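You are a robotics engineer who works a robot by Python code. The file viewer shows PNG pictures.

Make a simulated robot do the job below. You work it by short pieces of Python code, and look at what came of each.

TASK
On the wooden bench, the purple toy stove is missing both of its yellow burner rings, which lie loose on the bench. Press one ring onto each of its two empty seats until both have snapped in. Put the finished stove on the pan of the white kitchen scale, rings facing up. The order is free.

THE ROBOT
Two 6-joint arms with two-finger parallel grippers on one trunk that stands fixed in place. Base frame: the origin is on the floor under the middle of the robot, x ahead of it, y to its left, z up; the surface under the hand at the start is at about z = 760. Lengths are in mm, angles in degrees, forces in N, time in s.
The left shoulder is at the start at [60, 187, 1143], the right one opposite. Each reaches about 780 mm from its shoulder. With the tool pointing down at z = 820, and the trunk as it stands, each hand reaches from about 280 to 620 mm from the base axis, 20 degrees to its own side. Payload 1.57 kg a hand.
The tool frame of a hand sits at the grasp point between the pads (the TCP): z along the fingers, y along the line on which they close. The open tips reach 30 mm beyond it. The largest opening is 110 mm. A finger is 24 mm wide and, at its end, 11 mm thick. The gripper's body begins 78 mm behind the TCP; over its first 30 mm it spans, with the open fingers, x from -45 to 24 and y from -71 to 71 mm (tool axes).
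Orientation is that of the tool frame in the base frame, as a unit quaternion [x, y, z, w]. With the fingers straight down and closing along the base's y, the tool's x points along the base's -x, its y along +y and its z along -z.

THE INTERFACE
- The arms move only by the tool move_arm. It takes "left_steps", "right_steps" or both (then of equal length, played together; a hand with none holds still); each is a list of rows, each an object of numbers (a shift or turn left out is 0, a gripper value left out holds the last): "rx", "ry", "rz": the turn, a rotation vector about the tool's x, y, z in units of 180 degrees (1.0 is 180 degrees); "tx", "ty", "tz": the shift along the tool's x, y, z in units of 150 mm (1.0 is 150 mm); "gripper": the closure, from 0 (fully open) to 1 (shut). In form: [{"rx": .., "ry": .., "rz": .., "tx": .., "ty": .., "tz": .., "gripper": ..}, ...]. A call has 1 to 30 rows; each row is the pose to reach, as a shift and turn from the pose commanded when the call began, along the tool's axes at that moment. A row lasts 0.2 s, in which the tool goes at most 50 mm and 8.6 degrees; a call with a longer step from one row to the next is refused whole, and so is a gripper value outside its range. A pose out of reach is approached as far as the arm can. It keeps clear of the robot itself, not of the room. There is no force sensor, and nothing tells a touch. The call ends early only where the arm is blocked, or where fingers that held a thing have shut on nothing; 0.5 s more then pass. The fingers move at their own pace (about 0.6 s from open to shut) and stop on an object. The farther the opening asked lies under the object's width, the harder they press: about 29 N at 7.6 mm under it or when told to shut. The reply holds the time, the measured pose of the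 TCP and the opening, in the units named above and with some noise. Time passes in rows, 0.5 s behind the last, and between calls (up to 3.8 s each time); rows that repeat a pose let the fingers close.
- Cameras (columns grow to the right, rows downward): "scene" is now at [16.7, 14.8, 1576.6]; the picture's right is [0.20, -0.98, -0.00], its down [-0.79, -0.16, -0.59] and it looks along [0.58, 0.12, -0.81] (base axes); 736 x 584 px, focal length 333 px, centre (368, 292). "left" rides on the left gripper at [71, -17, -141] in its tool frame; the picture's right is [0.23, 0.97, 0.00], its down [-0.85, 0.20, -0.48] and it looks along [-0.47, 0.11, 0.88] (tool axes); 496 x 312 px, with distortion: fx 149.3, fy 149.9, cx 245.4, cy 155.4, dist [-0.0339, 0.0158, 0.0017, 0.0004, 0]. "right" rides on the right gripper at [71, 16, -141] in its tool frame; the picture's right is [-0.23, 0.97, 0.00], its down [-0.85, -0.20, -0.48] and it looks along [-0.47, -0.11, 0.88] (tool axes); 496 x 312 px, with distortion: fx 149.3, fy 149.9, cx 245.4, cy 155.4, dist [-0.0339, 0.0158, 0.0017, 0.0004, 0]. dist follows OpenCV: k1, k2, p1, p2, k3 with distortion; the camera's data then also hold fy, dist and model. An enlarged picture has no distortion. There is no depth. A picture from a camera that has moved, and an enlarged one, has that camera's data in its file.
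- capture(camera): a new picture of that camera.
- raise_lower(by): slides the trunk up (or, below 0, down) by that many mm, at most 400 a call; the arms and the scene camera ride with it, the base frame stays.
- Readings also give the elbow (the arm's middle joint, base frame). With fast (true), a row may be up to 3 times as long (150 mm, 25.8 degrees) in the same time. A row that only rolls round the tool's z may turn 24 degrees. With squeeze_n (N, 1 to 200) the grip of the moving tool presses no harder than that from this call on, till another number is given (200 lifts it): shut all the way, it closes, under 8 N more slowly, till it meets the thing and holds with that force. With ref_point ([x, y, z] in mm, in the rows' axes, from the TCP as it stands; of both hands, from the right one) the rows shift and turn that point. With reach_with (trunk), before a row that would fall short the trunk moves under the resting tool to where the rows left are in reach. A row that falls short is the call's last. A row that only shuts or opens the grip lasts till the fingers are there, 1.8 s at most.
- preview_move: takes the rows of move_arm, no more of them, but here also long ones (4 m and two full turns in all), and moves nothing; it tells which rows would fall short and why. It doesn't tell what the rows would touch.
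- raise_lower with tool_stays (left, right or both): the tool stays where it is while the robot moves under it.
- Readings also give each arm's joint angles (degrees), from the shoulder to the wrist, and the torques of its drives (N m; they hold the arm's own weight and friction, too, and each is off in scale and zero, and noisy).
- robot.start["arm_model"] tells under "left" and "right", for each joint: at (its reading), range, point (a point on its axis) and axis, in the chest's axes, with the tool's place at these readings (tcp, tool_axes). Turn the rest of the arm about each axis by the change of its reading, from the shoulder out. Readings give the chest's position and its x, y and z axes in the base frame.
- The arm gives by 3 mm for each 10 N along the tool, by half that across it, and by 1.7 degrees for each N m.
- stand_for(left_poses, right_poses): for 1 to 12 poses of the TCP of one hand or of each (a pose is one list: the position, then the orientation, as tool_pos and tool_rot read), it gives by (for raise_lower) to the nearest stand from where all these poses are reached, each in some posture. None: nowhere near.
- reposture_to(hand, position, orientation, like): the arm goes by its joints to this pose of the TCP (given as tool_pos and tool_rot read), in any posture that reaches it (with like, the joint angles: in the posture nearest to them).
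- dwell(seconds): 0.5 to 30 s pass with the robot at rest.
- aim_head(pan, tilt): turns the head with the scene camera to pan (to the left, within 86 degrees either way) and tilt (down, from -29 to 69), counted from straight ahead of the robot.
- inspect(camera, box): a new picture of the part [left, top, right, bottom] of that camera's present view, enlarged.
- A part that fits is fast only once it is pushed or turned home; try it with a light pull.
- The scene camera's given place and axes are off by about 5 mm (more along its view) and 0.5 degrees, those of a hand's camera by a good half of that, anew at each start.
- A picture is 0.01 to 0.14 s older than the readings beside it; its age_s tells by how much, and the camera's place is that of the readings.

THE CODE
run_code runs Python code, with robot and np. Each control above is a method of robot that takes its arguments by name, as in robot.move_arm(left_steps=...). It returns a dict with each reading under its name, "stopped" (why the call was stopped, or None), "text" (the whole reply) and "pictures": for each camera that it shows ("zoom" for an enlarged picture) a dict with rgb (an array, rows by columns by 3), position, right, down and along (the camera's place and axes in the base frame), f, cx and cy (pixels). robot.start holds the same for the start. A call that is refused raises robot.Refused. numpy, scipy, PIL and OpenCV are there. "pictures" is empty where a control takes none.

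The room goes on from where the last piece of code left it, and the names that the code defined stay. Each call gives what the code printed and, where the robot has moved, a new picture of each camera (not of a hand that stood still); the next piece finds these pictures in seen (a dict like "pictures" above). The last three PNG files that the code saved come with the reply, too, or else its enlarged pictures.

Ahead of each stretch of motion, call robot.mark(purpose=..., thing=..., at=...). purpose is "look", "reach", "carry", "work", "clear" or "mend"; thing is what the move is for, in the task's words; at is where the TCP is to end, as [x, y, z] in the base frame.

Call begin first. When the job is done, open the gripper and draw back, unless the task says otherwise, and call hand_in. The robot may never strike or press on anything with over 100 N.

Request:
begin()

```text
The code runs in /workdir/runs/start0.
time_s: 0.0
left_tool_pos: [440.1, 169.6, 972.1]
left_tool_rot: [0.001, 1.0, 0.001, -0.001]
left_gripper_width: 109.9
left_joint angles: [-2.6, 31.3, 0.0, 103.6, 0.0, 45.1, 2.6]
left_joint torques: [-0.56, -8.18, -0.02, -2.59, -0.12, 0.21, 0.04]
left_elbow: [237.8, 178.5, 1370.3]
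right_tool_pos: [494.2, -272.9, 1062.5]
right_tool_rot: [0.0, 1.0, 0.001, -0.001]
right_gripper_width: 109.9
right_joint angles: [11.3, 35.3, 0.0, 73.7, 0.0, 71.0, -11.3]
right_joint torques: [0.97, -11.69, -0.82, -4.22, 0.17, 0.16, 0.13]
right_elbow: [249.0, -226.9, 1355.9]
trunk travel left (down, up): [-671.0, 319.0]
chest position: [2.4, -0.3, 1142.9]
chest axes: [[1.0, 0.0, -0.0017], [0.0, 1.0, 0.0003], [0.0017, -0.0003, 1.0]]
head pan, tilt: [11.6, 53.5]
at 0 s; pictures: scene, right, left
```

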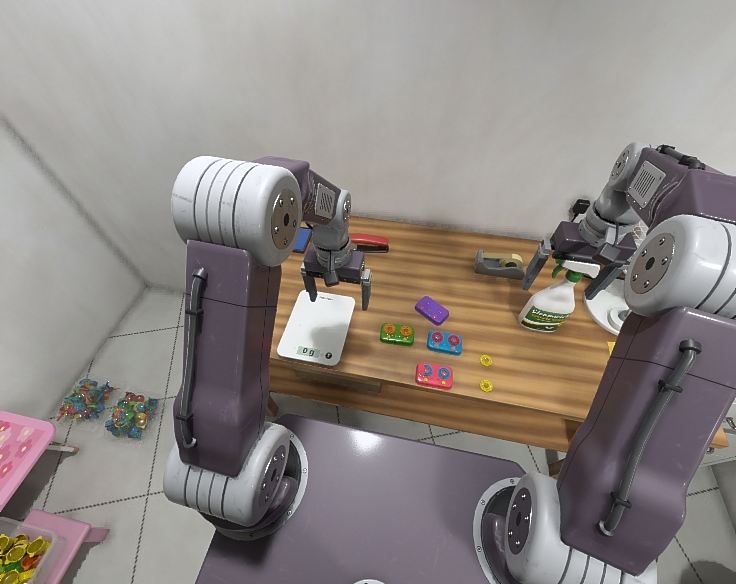

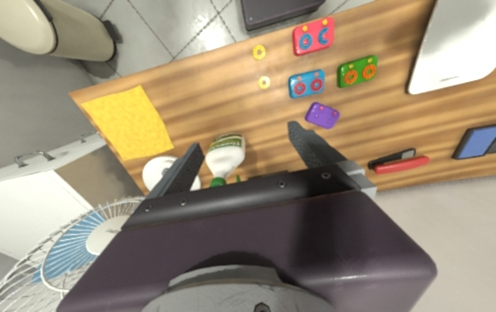

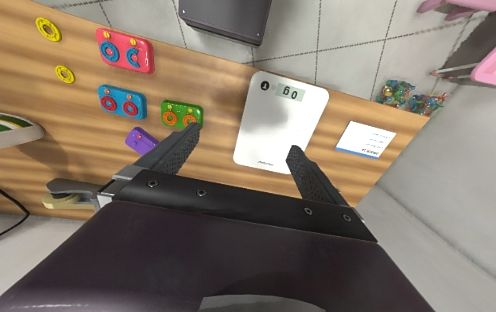

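```python
from PIL import Image
import json
print({k:v for k,v in robot.start.items() if k not in ('pictures','text')})
for k,p in robot.start['pictures'].items():
    print(k,{a:b for a,b in p.items() if a!='rgb'})
z1=robot.inspect(camera='scene',box=[370,280,510,400])
print(z1['text'])
Image.fromarray(z1['pictures']['zoom']['rgb']).save('z1.png')
z2=robot.inspect(camera='scene',box=[402,285,462,335])
Image.fromarray(z2['pictures']['zoom']['rgb']).save('z2.png')
z3=robot.inspect(camera='scene',box=[456,348,516,398])
Image.fromarray(z3['pictures']['zoom']['rgb']).save('z3.png')
print({a:b for a,b in z3['pictures']['zoom'].items() if a!='rgb'}, z3['pictures']['zoom']['rgb'].shape)
```

```text
{'stopped': None, 'time_s': 0.0, 'left_tool_pos': [440.1, 169.6, 972.1], 'left_tool_rot': [0.001, 1.0, 0.001, -0.001], 'left_gripper_width': 109.9, 'left_joint angles': [-2.6, 31.3, 0.0, 103.6, 0.0, 45.1, 2.6], 'left_joint torques': [-0.56, -8.18, -0.02, -2.59, -0.12, 0.21, 0.04], 'left_elbow': [237.8, 178.5, 1370.3], 'right_tool_pos': [494.2, -272.9, 1062.5], 'right_tool_rot': [0.0, 1.0, 0.001, -0.001], 'right_gripper_width': 109.9, 'right_joint angles': [11.3, 35.3, 0.0, 73.7, 0.0, 71.0, -11.3], 'right_joint torques': [0.97, -11.69, -0.82, -4.22, 0.17, 0.16, 0.13], 'right_elbow': [249.0, -226.9, 1355.9], 'trunk travel left (down, up)': [-671.0, 319.0], 'chest position': [2.4, -0.3, 1142.9], 'chest axes': [[1.0, 0.0, -0.0017], [0.0, 1.0, 0.0003], [0.0017, -0.0003, 1.0]], 'head pan, tilt': [11.6, 53.5], 'arm_model': {'left': {'at': [-2.64, 31.26, 0.0, 103.61, 0.0, 45.09, 2.64], 'range': [[-129.0, 129.0], [-18.0, 155.0], [0.0, 0.0], [2.0, 147.0], [-164.0, 164.0], [-55.0, 115.0], [-172.0, 172.0]], 'point': [[58.3, 187.7, -99.6], [58.1, 187.7, 0.4], [102.4, 185.7, 73.7], [234.3, 179.6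, 227.5], [314.9, 175.9, 194.6], [436.1, 170.3, 74.3], [436.2, 170.3, 4.3]], 'axis': [[-0.0017, 0.0003, 1.0], [0.046, 0.9989, -0.0002], [0.0, 0.0, 0.0], [0.046, 0.9989, -0.0002], [-0.7091, 0.0328, 0.7043], [0.0461, 0.9989, -0.0002], [-0.0024, 0.0003, 1.0]], 'slides': [False, False, False, False, False, False, False], 'tcp': [436.6, 170.2, -168.7], 'tool_axes': [[-1.0, 0.0, -0.0024], [0.0, 1.0, -0.0003], [0.0024, -0.0003, -1.0]]}, 'right': {'at': [11.28, 35.27, 0.0, 73.67, 0.0, 71.02, -11.29], 'range': [[-129.0, 129.0], [-18.0, 155.0], [0.0, 0.0], [2.0, 147.0], [-164.0, 164.0], [-55.0, 115.0], [-172.0, 172.0]], 'point': [[58.3, -187.1, -99.5], [58.1, -187.0, 0.5], [106.5, -196.7, 70.5], [246.3, -224.6, 214.8], [331.5, -241.6, 220.4], [490.1, -273.2, 165.2], [490.2, -273.3, 95.2]], 'axis': [[0.0017, -0.0003, -1.0], [0.1957, 0.9807, 0.0], [0.0, 0.0, 0.0], [0.1957, 0.9807, 0.0], [0.9281, -0.1852, -0.323], [0.1957, 0.9807, 0.0001], [0.0023, -0.0004, -1.0]], 'slides': [False, False, False, False, False, False, False], 'tcp': [490.6, -273.3, -77.8], 'tool_axes': [[-1.0, 0.0, -0.0023], [0.0, 1.0, -0.0004], [0.0023, -0.0004, -1.0]]}}}
scene {'position': array([  16.7,   14.8, 1576.6]), 'right': array([ 2.019e-01, -9.794e-01, -6.000e-04]), 'down': array([-0.7885, -0.1622, -0.5933]), 'along': array([ 0.581 ,  0.1203, -0.805 ]), 'f': 333.0, 'cx': 368.0, 'cy': 292.0, 'age_s': 0.02}
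right {'position': array([ 423.6, -258. , 1202.9]), 'right': array([0.2264, 0.9741, 0.    ]), 'down': array([ 0.8557, -0.1989,  0.4777]), 'along': array([ 0.4653, -0.1081, -0.8785]), 'f': 149.3, 'cx': 245.4, 'cy': 155.4, 'fy': 149.9, 'dist': array([-0.0339,  0.0158,  0.0017,  0.0004,  0.    ]), 'model': 'radial', 'age_s': 0.025}
left {'position': array([ 370.9,  154.4, 1114. ]), 'right': array([-0.2278,  0.9738,  0.0015]), 'down': array([0.8553, 0.1993, 0.4783]), 'along': array([ 0.4655,  0.1103, -0.8782]), 'f': 149.3, 'cx': 245.4, 'cy': 155.4, 'fy': 149.9, 'dist': array([-0.0339,  0.0158,  0.0017,  0.0004,  0.    ]), 'model': 'radial', 'age_s': 0.046}
4.87 times; it has an f, cx and cy of its own
{'position': array([  16.7,   14.8, 1576.6]), 'right': array([ 2.019e-01, -9.794e-01, -6.000e-04]), 'down': array([-0.7885, -0.1622, -0.5933]), 'along': array([ 0.581 ,  0.1203, -0.805 ]), 'f': 3889.6, 'cx': -1010.2, 'cy': -654.1, 'age_s': 0.02} (584, 736, 3)
at 0 s; pictures: z1.png, z2.png, z3.png
```

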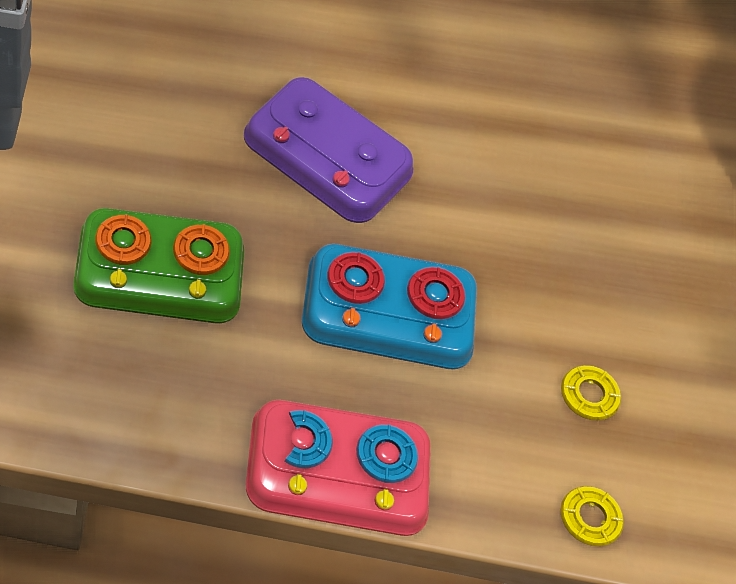

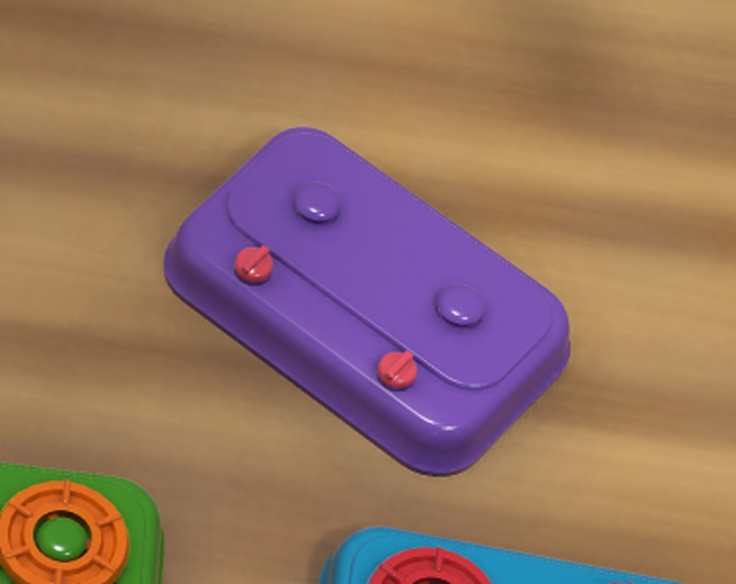

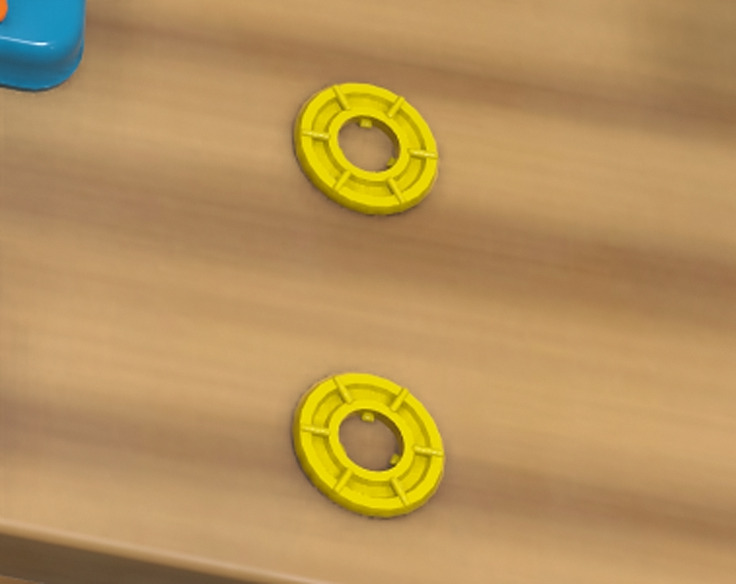

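```python
import cv2
from scipy.spatial.transform import Rotation as Rot
def ray(p,u,v):
    if 'dist' in p and p['dist'] is not None:
        K=np.array([[p['f'],0,p['cx']],[0,p.get('fy',p['f']),p['cy']],[0,0,1]])
        x,y=cv2.undistortPoints(np.array([[[u,v]]],float),K,np.array(p['dist'],float))[0,0]
    else:
        x=(u-p['cx'])/p['f'];y=(v-p['cy'])/p.get('fy',p['f'])
    d=np.array(p['along'])+x*np.array(p['right'])+y*np.array(p['down'])
    return np.array(p['position'],float),d/np.linalg.norm(d)
def onz(p,u,v,z):
    o,d=ray(p,u,v);return o+d*(z-o[2])/d[2]
def proj(p,X):
    X=np.atleast_2d(np.array(X,float))-p['position']
    x=X@p['right']/(X@p['along']);y=X@p['down']/(X@p['along'])
    if 'dist' in p and p['dist'] is not None:
        k1,k2,p1,p2,k3=p['dist'];r2=x*x+y*y
        s=1+k1*r2+k2*r2*r2+k3*r2**3
        x,y=x*s+2*p1*x*y+p2*(r2+2*x*x),y*s+p1*(r2+2*y*y)+2*p2*x*y
    return np.stack([p['cx']+p['f']*x,p['cy']+p.get('fy',p['f'])*y],1)
def tri(rays):
    A=np.zeros((3,3));b=np.zeros(3)
    for o,d in rays:
        M=np.eye(3)-np.outer(d,d);A+=M;b+=M@o
    X=np.linalg.solve(A,b)
    return X,[np.linalg.norm(np.cross(X-o,d)) for o,d in rays]
def zoom(cam,box,name=None):
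    p=robot.inspect(camera=cam,box=[int(round(b)) for b in box])['pictures']['zoom']
    if name: Image.fromarray(p['rgb']).save(name)
    return p
S1=z1['pictures']['zoom'];S2=z2['pictures']['zoom'];S3=z3['pictures']['zoom']
for n,(p,u,v,z) in dict(r1=(S3,368,144,764),r2=(S3,370,440,764),s1=(S2,317,201,785),s2=(S2,460,304,785)).items():
    print(n,onz(p,u,v,z))
L1=zoom('left',[20,5,148,92],'l1.png')
R1=zoom('right',[240,35,350,135],'r1.png')
L2=zoom('left',[85,75,215,160],'l2.png')
print({a:b for a,b in L1.items() if a!='rgb'},L1['rgb'].shape)
```

```text
r1 [ 446.90841542 -213.13618061  764.        ]
r2 [ 376.85398457 -213.28849819  764.        ]
s1 [586.86442447 -42.93784207 785.        ]
s2 [563.47609003 -79.87974799 785.        ]
{'position': array([ 370.9,  154.4, 1114. ]), 'right': array([-0.2278,  0.9738,  0.0015]), 'down': array([0.8553, 0.1993, 0.4783]), 'along': array([ 0.4655,  0.1103, -0.8782]), 'f': 517.5, 'cx': 807.6, 'cy': 530.8, 'age_s': 0.046} (312, 496, 3)
at 0 s; pictures: l1.png, r1.png, l2.png
```

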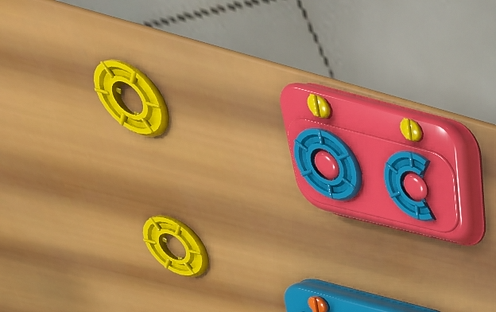

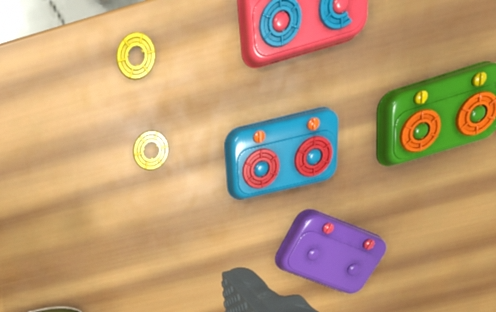

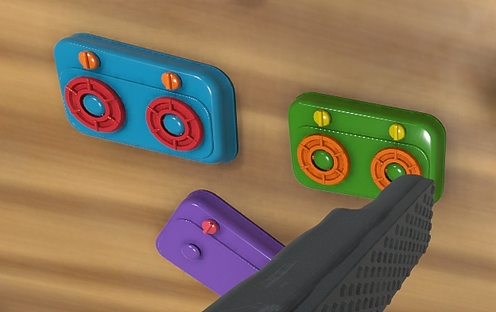

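```python
print('r1',tri([ray(S3,368,144),ray(L1,173,246),ray(R1,151,150)]))
print('r2',tri([ray(S3,370,440),ray(L1,128,98),ray(R1,136,55)]))
print('s2',tri([ray(S2,460,303),ray(L2,191,251),ray(R1,313,255)]))
print('s1',tri([ray(S2,317,200),ray(R1,353,270)]))
print('k2',tri([ray(S2,397,367),ray(L2,210,227),ray(R1,328,229)]))
def up(p,k=2):
    return cv2.resize(p['rgb'],None,fx=k,fy=k,interpolation=cv2.INTER_CUBIC)
La=zoom('left',[28,12,70,46]);Lb=zoom('left',[120,120,170,158]);Lc=zoom('left',[92,22,160,76]);Ld=zoom('left',[92,80,152,122])
Image.fromarray(np.vstack([np.hstack([up(La),up(Lb)]),np.hstack([up(Lc),up(Ld)])])).save('a.png')
Ra=zoom('right',[298,98,346,132]);Rb=zoom('right',[240,40,280,66]);Rc=zoom('right',[244,70,284,96]);Rd=zoom('right',[284,66,330,100])
Image.fromarray(np.vstack([np.hstack([up(Ra),up(Rb)]),np.hstack([up(Rc),up(Rd)])])).save('b.png')
Ssc=zoom('scene',[265,275,385,375],'c.png')
```

```text
r1 (array([ 452.84489813, -214.3483944 ,  759.132147  ]), [np.float64(3.0153248935840207), np.float64(3.137503594495915), np.float64(1.0127474049359388)])
r2 (array([ 382.11951559, -214.66791402,  758.59242947]), [np.float64(2.656665778699573), np.float64(2.6906862204598587), np.float64(1.1422395159667207)])
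s2 (array([575.03547944, -81.28088541, 774.61032396]), [np.float64(3.3637591363172485), np.float64(4.740883798168041), np.float64(1.4067170605046289)])
s1 (array([597.24578204, -43.60663325, 772.02773883]), [np.float64(0.6535606498383303), np.float64(0.6535606498380706)])
k2 (array([554.19049874, -67.60702057, 773.47938898]), [np.float64(3.518207686206349), np.float64(4.907294978193544), np.float64(1.4477853611852258)])
at 0 s; pictures: a.png, b.png, c.png
```

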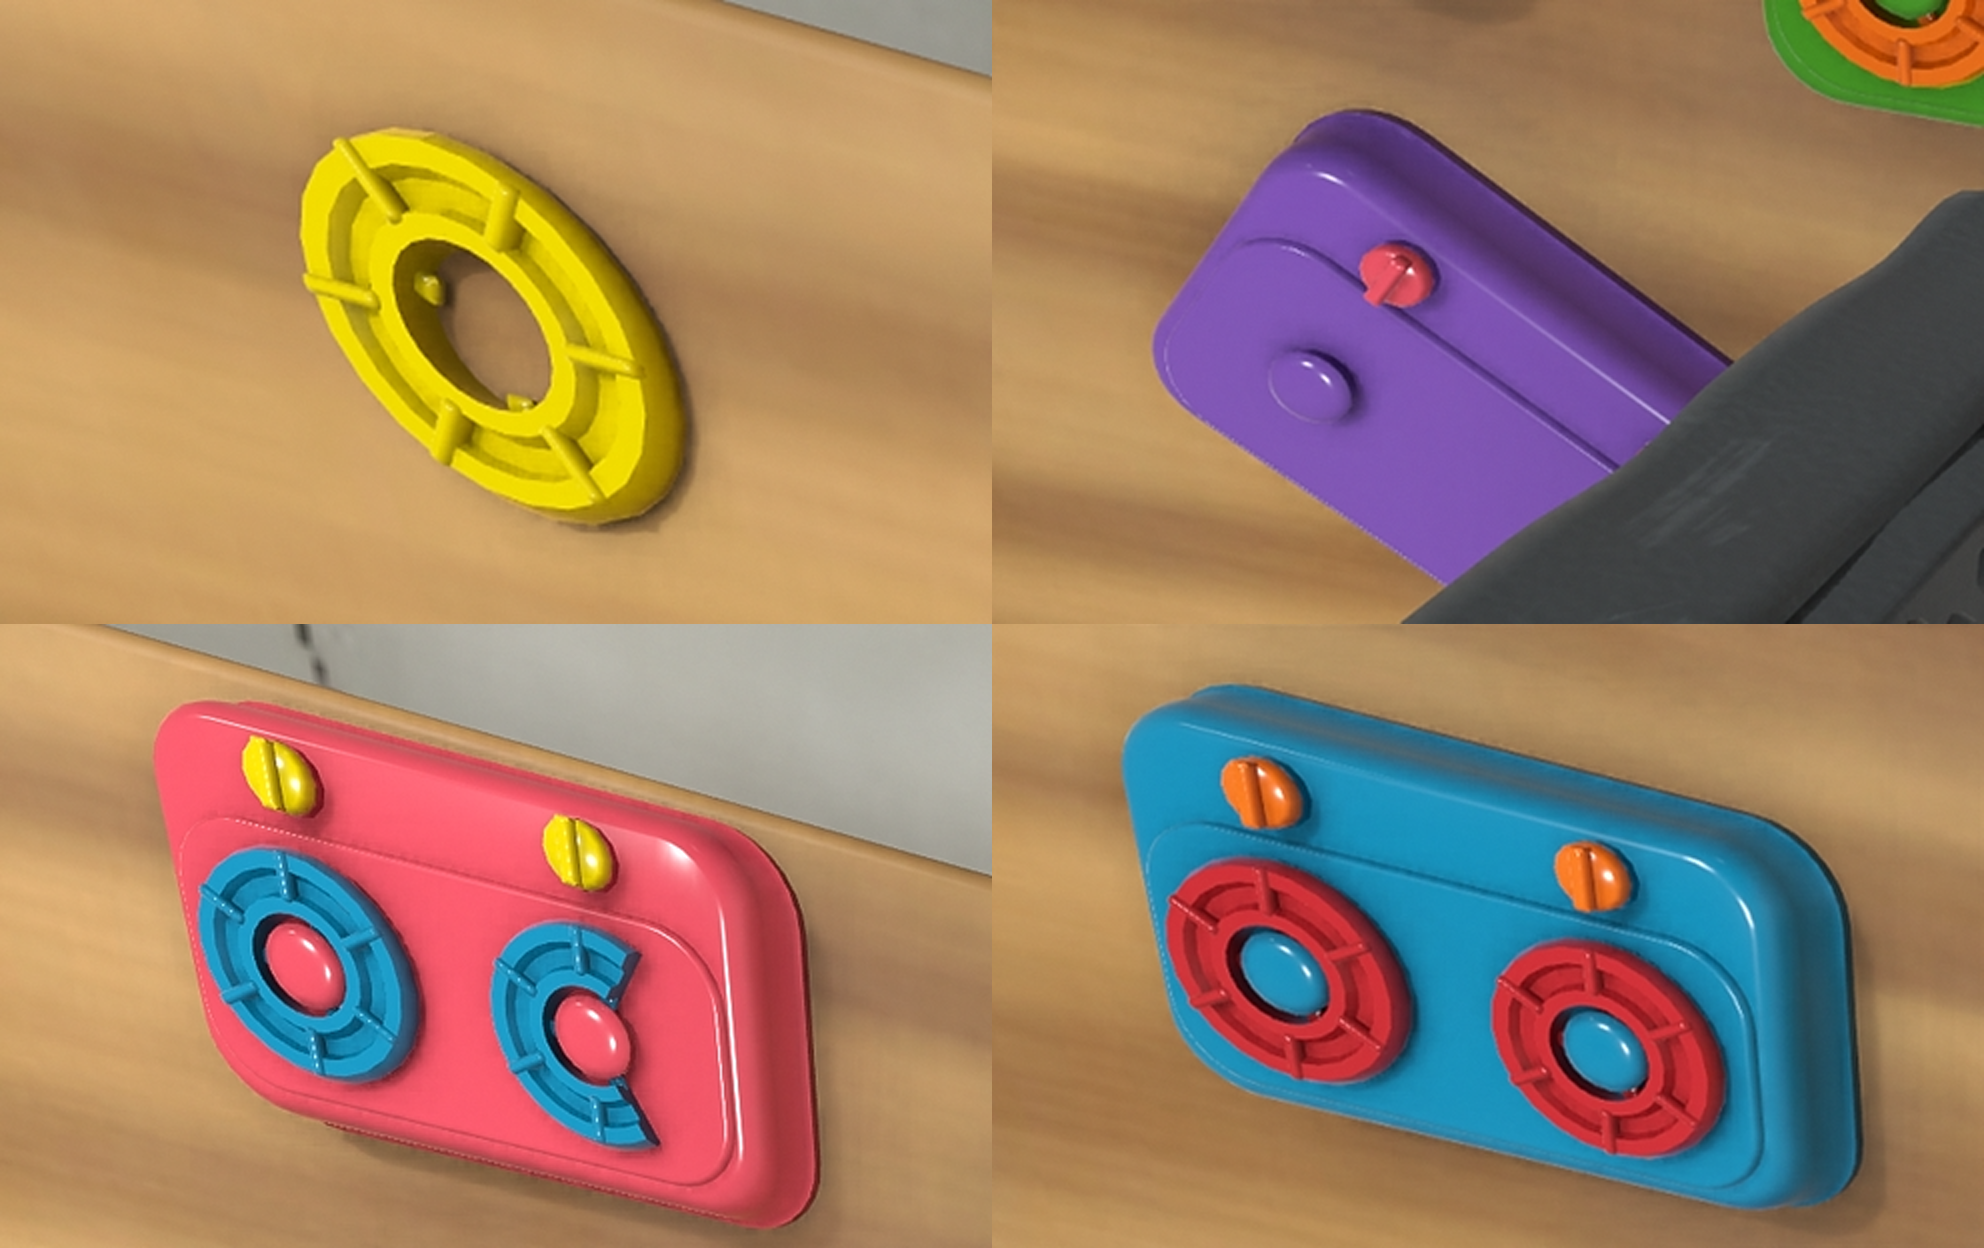

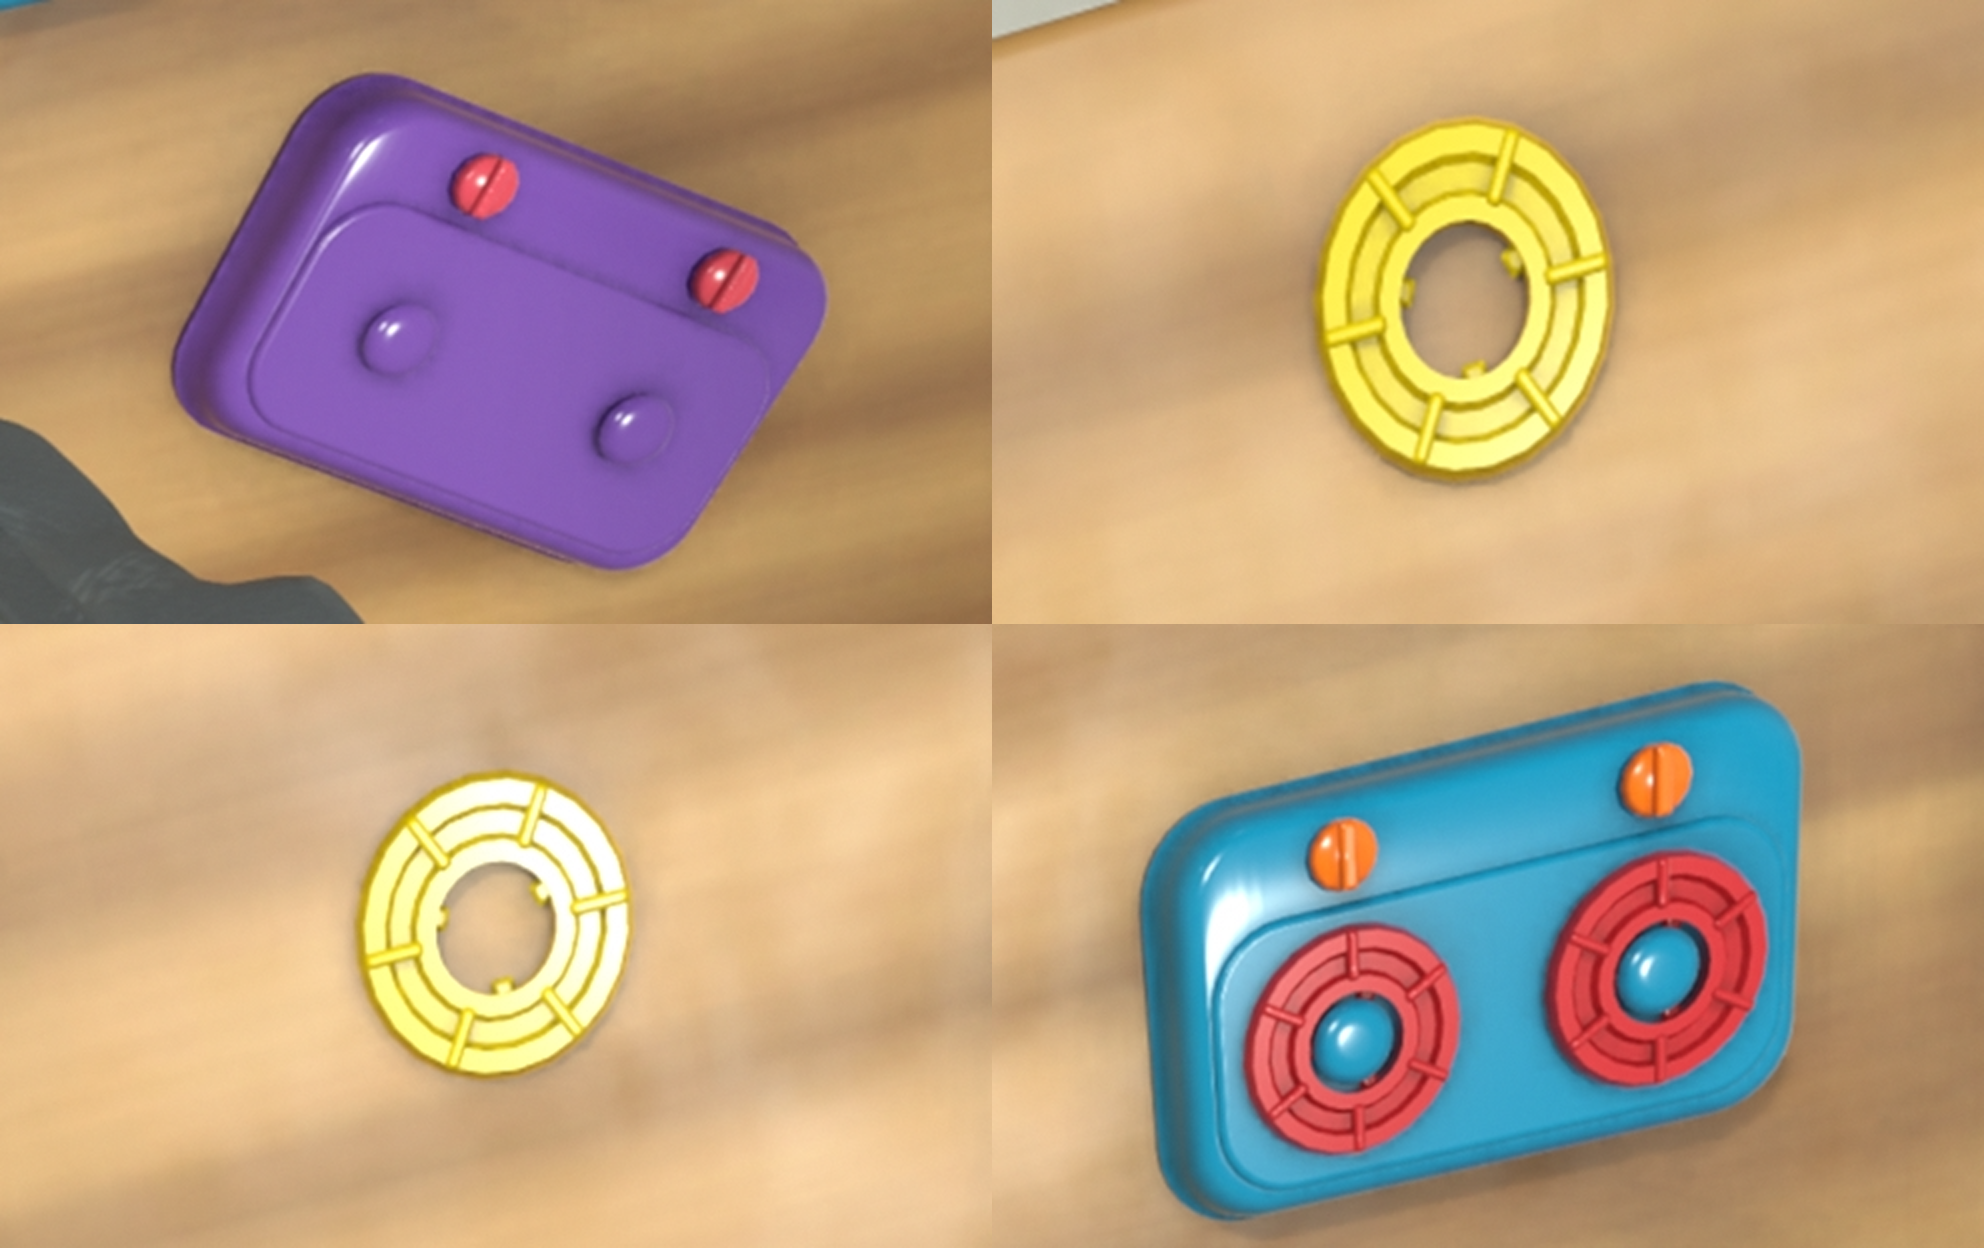

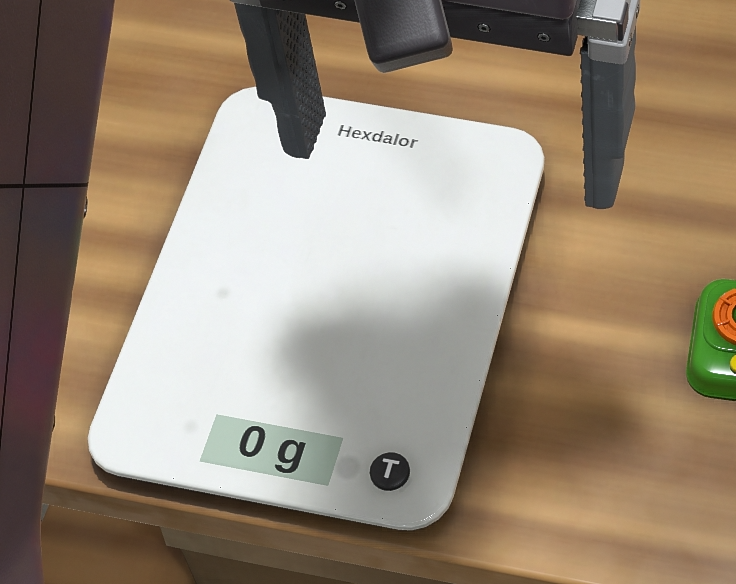

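```python
Fa=zoom('scene',[295,268,385,322],'a.png');Fb=zoom('scene',[510,235,620,310],'b.png')
Fc=zoom('right',[275,112,355,177]);Fd=zoom('right',[140,132,220,197]);Fe=zoom('left',[135,115,215,180]);Ff=zoom('left',[270,138,350,203])
Image.fromarray(np.vstack([np.hstack([up(Fd),up(Fc)]),np.hstack([up(Fe),up(Ff)])])).save('c.png')
R0=Rot.from_quat([0,1,0,0])
def ori(yaw,tilt=0):
    # tilt>0: fingers lean outward (away from the robot)
    return Rot.from_euler('z',yaw,degrees=True)*Rot.from_euler('y',-tilt,degrees=True)*R0
for t in (0,4,6,8,10):
    Rr=ori(15,t);tip=np.array([597,-44,772]);P=tip-30*Rr.apply([0,0,1])
    print(t,P,robot.stand_for(right_poses=[list(P)+list(Rr.as_quat())])['text'])
```

```text
0 [597. -44. 802.] by: None
4 [594.97861261 -44.54162912 801.92692151] by: None
6 [593.97099773 -44.81161871 801.83565686] by: None
8 [592.96707322 -45.08061947 801.70804206] by: None
10 [591.96806222 -45.34830367 801.54423259] by: -100.0
at 0 s; pictures: scene, a.png, b.png, c.png
```

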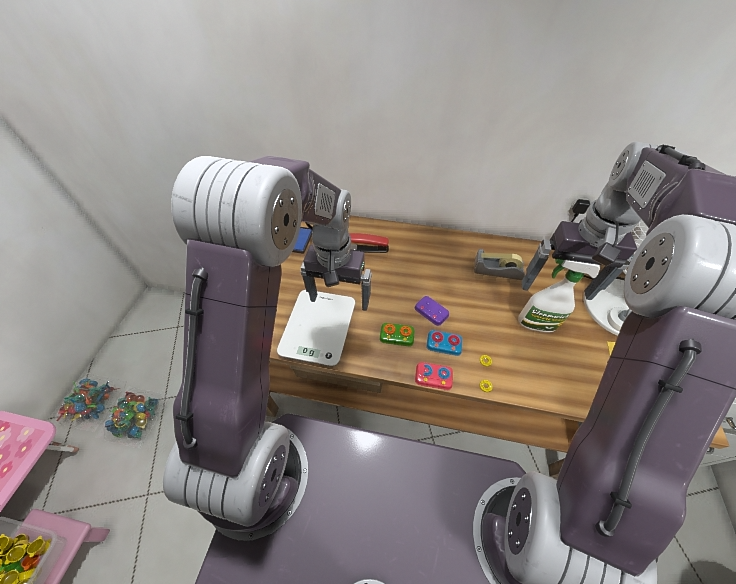

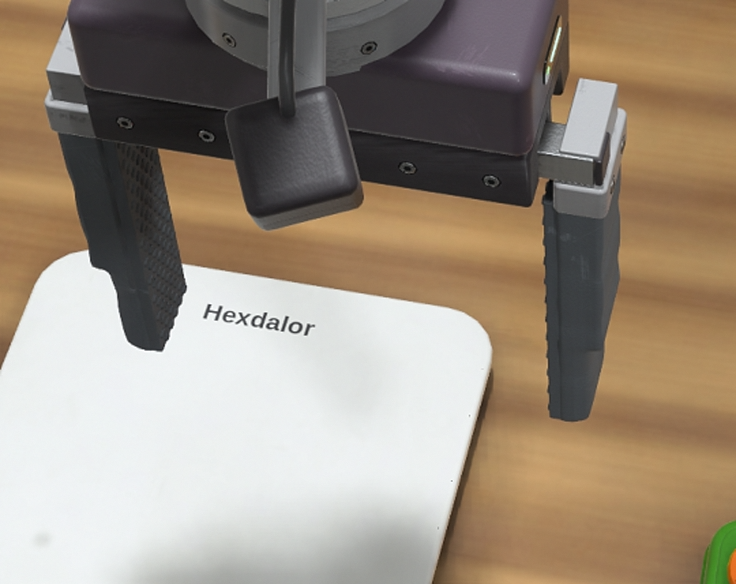

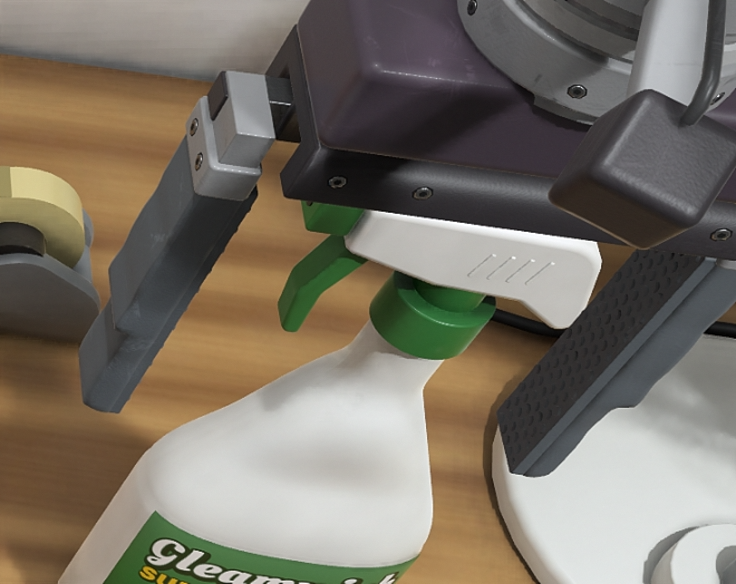

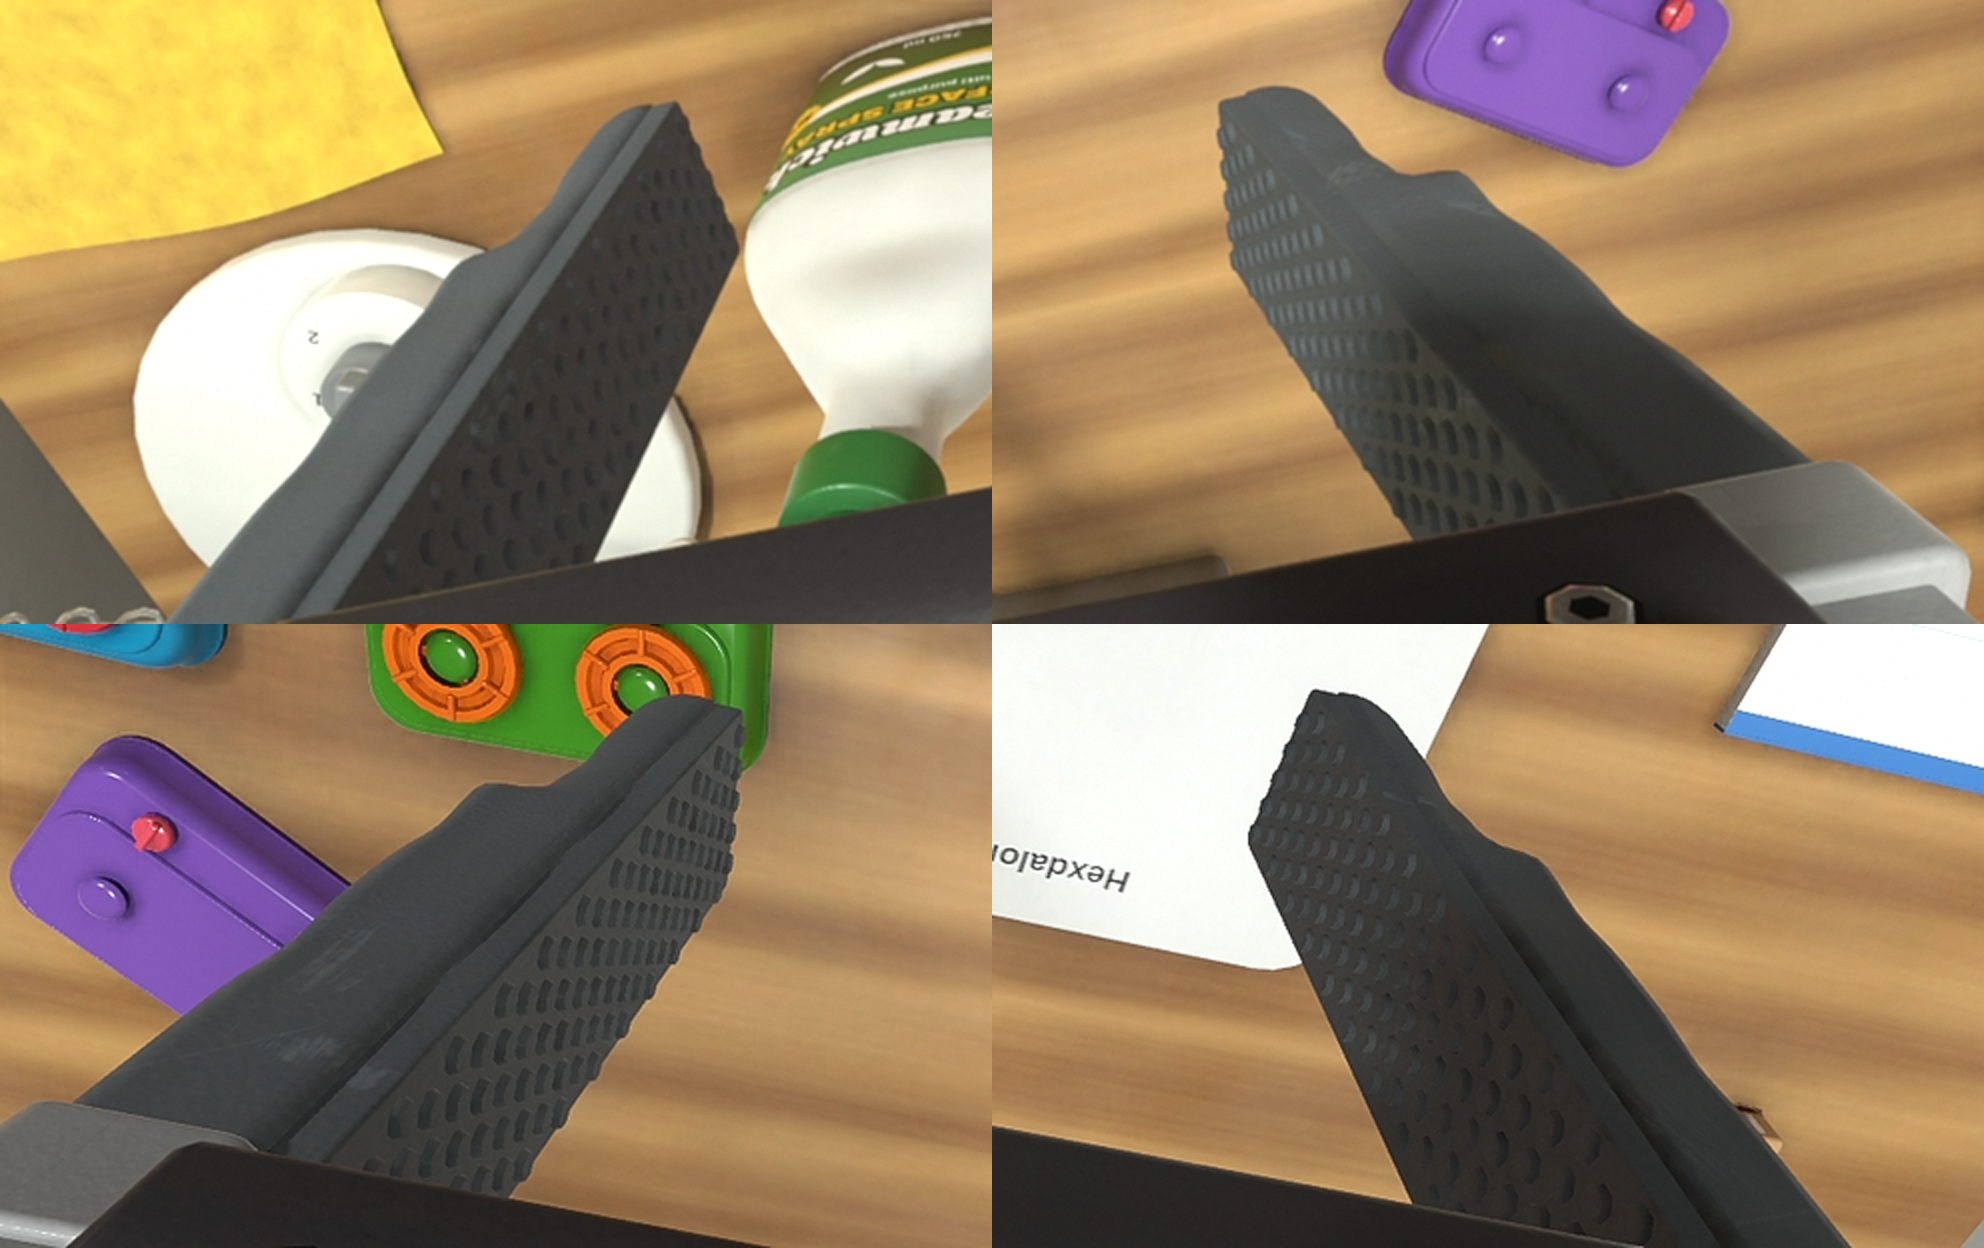

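```python
from scipy.spatial.transform import Slerp
st=robot.start
CMD={h:(np.array(st[h+'_tool_pos'],float),Rot.from_quat(st[h+'_tool_rot'])) for h in ('left','right')}
def row(h,P,R,g=None):
    P0,R_0=CMD[h]
    t=R_0.inv().apply(np.array(P)-P0)/150; r=(R_0.inv()*R).as_rotvec()/np.pi
    d=dict(tx=t[0],ty=t[1],tz=t[2],rx=r[0],ry=r[1],rz=r[2])
    d={k:float(v) for k,v in d.items()}
    if g is not None: d['gripper']=float(np.clip(g,0,1))
    return d
for name,tip in (('s1',[597,-44,770]),('s2',[575,-81,770])):
  for t in (0,3,5,7,9,11,13):
    Rr=ori(15,t);P=np.array(tip)-Rr.apply([6 if t>2 else 0,0,30])
    r=robot.preview_move(right_steps=[row('right',P+[0,0,30],Rr),row('right',P,Rr),row('right',P-[0,0,10],Rr)])
    print(name,t,r['text'][:330])
Sc=st['pictures']['scene'];Rs=st['pictures']['right'];Ls=st['pictures']['left']
print('bottle base',onz(Sc,520,322,757),onz(Sc,556,332,757))
print('bottle neck',tri([ray(Fb,432,320),ray(Rs,218,182)]))
for z in (960,990):print('nozzle',onz(Fb,305,215,z),onz(Fb,598,255,z))
```

```text
s1 0 right hand would fall short: row 1, 2, 3 (row 1: the arm is stretched; short by 26.0 mm and 1.0 degrees; no clear posture reaches the last pose from here; it does with the tool turned by [26.0, -15.0, 0.0] degrees about the base axes; with reach_with the robot looks for a place from which the rows are in reach)
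s1 3 right hand would fall short: row 1, 2, 3 (row 1: the arm is stretched; short by 13.0 mm and 1.0 degrees; no clear posture reaches the last pose from here; it does with the tool turned by [4.0, -14.0, 0.0] degrees about the base axes; with reach_with the robot looks for a place from which the rows are in reach)
s1 5 right hand would fall short: row 2, 3 (row 2: the arm is stretched; short by 17.0 mm and 0.0 degrees; the last pose is in reach with the trunk moved by -50.0 mm; with reach_with the robot looks for a place from which the rows are in reach)
s1 7 every row is in reach
s1 9 every row is in reach
s1 11 every row is in reach
s1 13 every row is in reach
s2 0 every row is in reach
s2 3 every row is in reach
s2 5 every row is in reach
s2 7 every row is in reach
s2 9 every row is in reach
s2 11 every row is in reach
s2 13 every row is in reach
bottle base [ 591.38922852 -311.01309254  757.        ] [ 577.93503877 -407.91661959  757.        ]
bottle neck (array([ 574.72568883, -344.16765906,  993.0475508 ]), [np.float64(1.3672347392281639), np.float64(1.3672347392280582)])
nozzle [ 648.15228754 -327.39082319  960.        ] [ 649.29183617 -429.29991136  960.        ]
nozzle [ 617.4296657  -310.74190218  990.        ] [ 618.51377084 -407.6927149   990.        ]
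at 0 s; pictures: scene
```

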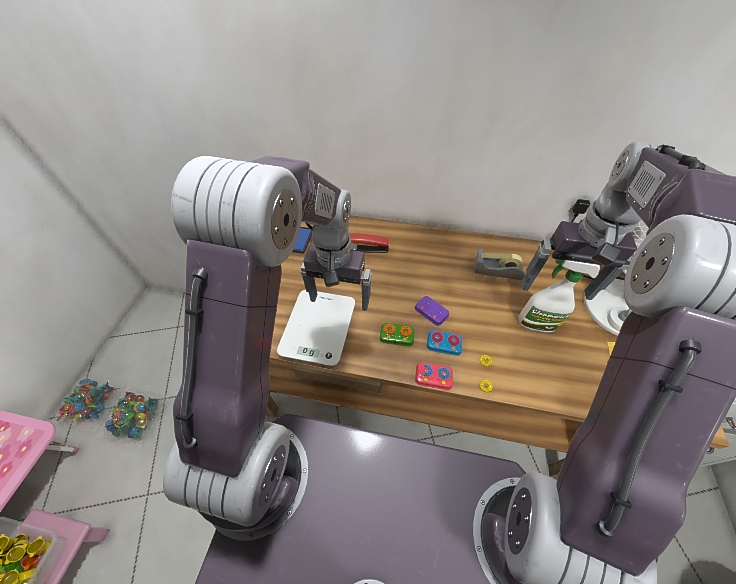

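```python
robot.mark(purpose='reach',thing='first yellow burner ring',at=[453,-214,787])
r=robot.raise_lower(by=-100)
print(r['text'])
LAST=r
```

```text
time_s: 1.8
left_tool_pos: [440.2, 170.3, 873.9]
left_tool_rot: [0.001, 1.0, 0.001, -0.001]
left_gripper_width: 109.9
left_joint angles: [-2.6, 31.1, 0.0, 103.6, 0.0, 45.2, 2.6]
left_joint torques: [-0.48, -7.9, 0.0, -2.93, -0.12, 0.12, 0.04]
left_elbow: [234.2, 181.0, 1269.8]
right_tool_pos: [493.5, -273.3, 963.2]
right_tool_rot: [0.0, 1.0, 0.001, -0.001]
right_gripper_width: 109.9
right_joint angles: [11.3, 35.2, 0.0, 73.6, 0.0, 71.2, -11.4]
right_joint torques: [0.73, -11.35, -0.57, -4.47, 0.13, 0.11, 0.14]
right_elbow: [250.4, -224.0, 1257.9]
trunk travel left (down, up): [-571.0, 419.0]
chest position: [1.2, 0.1, 1041.3]
chest axes: [[1.0, 0.0, -0.0014], [0.0, 1.0, 0.0003], [0.0014, -0.0003, 1.0]]
head pan, tilt: [11.6, 53.5]
at 2 s; pictures: scene, right, left
```

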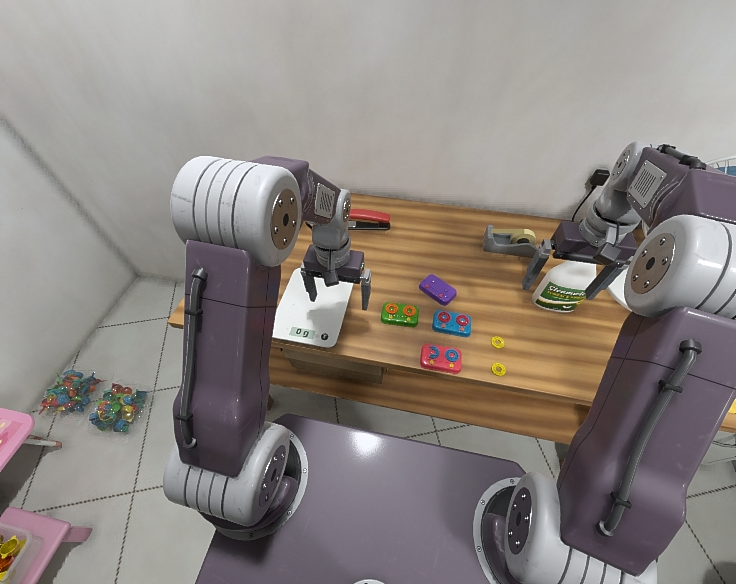

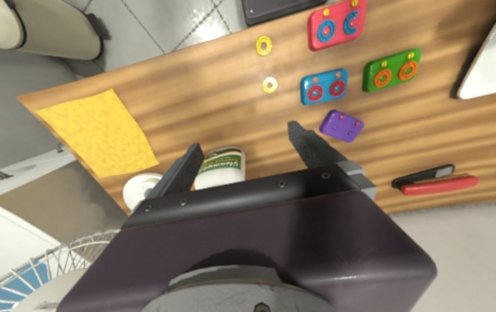

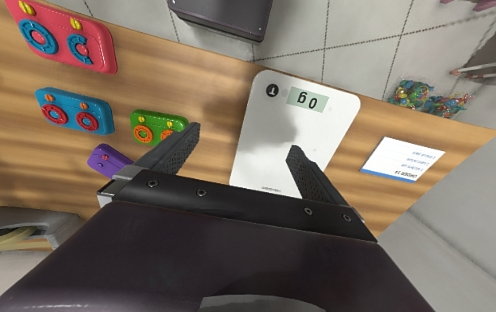

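```python
for i in range(3):
    c=robot.capture(camera='right');print(c['text'][:200].replace('\n',' | '),{k:v for k,v in c['pictures']['right'].items() if k in('position','along')})
def zat(cam,X,mm,full=None,name=None,minw=None):
    full=full or robot.capture(camera=cam)['pictures'][cam]
    X=np.array(X,float)
    pts=proj(full,[X+mm*np.array([np.cos(a),np.sin(a),0]) for a in np.linspace(0,6.28,16)])
    H,W=full['rgb'].shape[:2]
    l,t=pts.min(0);r_,b=pts.max(0)
    return zoom(cam,[max(l,0),max(t,0),min(r_,W),min(b,H)],name)
V1={}
V1['r1']=zat('right',[453,-214,758],24);V1['r2']=zat('right',[382,-214,758],24);V1['st']=zat('right',[578,-58,768],50);V1['bl']=zat('right',[470,-100,768],48)
Image.fromarray(np.vstack([np.hstack([up(V1['r1']),up(V1['r2'])]),np.hstack([up(V1['st']),up(V1['bl'])])])).save('a.png')
W1={}
W1['r']=zat('scene',[415,-214,758],60,name='b.png');W1['st']=zat('scene',[578,-58,768],55,name='c.png')
```

```text
taken {'position': array([ 422.5, -259.3, 1103.8]), 'along': array([ 0.4656, -0.1086, -0.8783])}
taken {'position': array([ 422.5, -259.3, 1103.8]), 'along': array([ 0.4656, -0.1086, -0.8783])}
taken {'position': array([ 422.5, -259.3, 1103.8]), 'along': array([ 0.4656, -0.1086, -0.8783])}
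at 2 s; pictures: a.png, b.png, c.png
```

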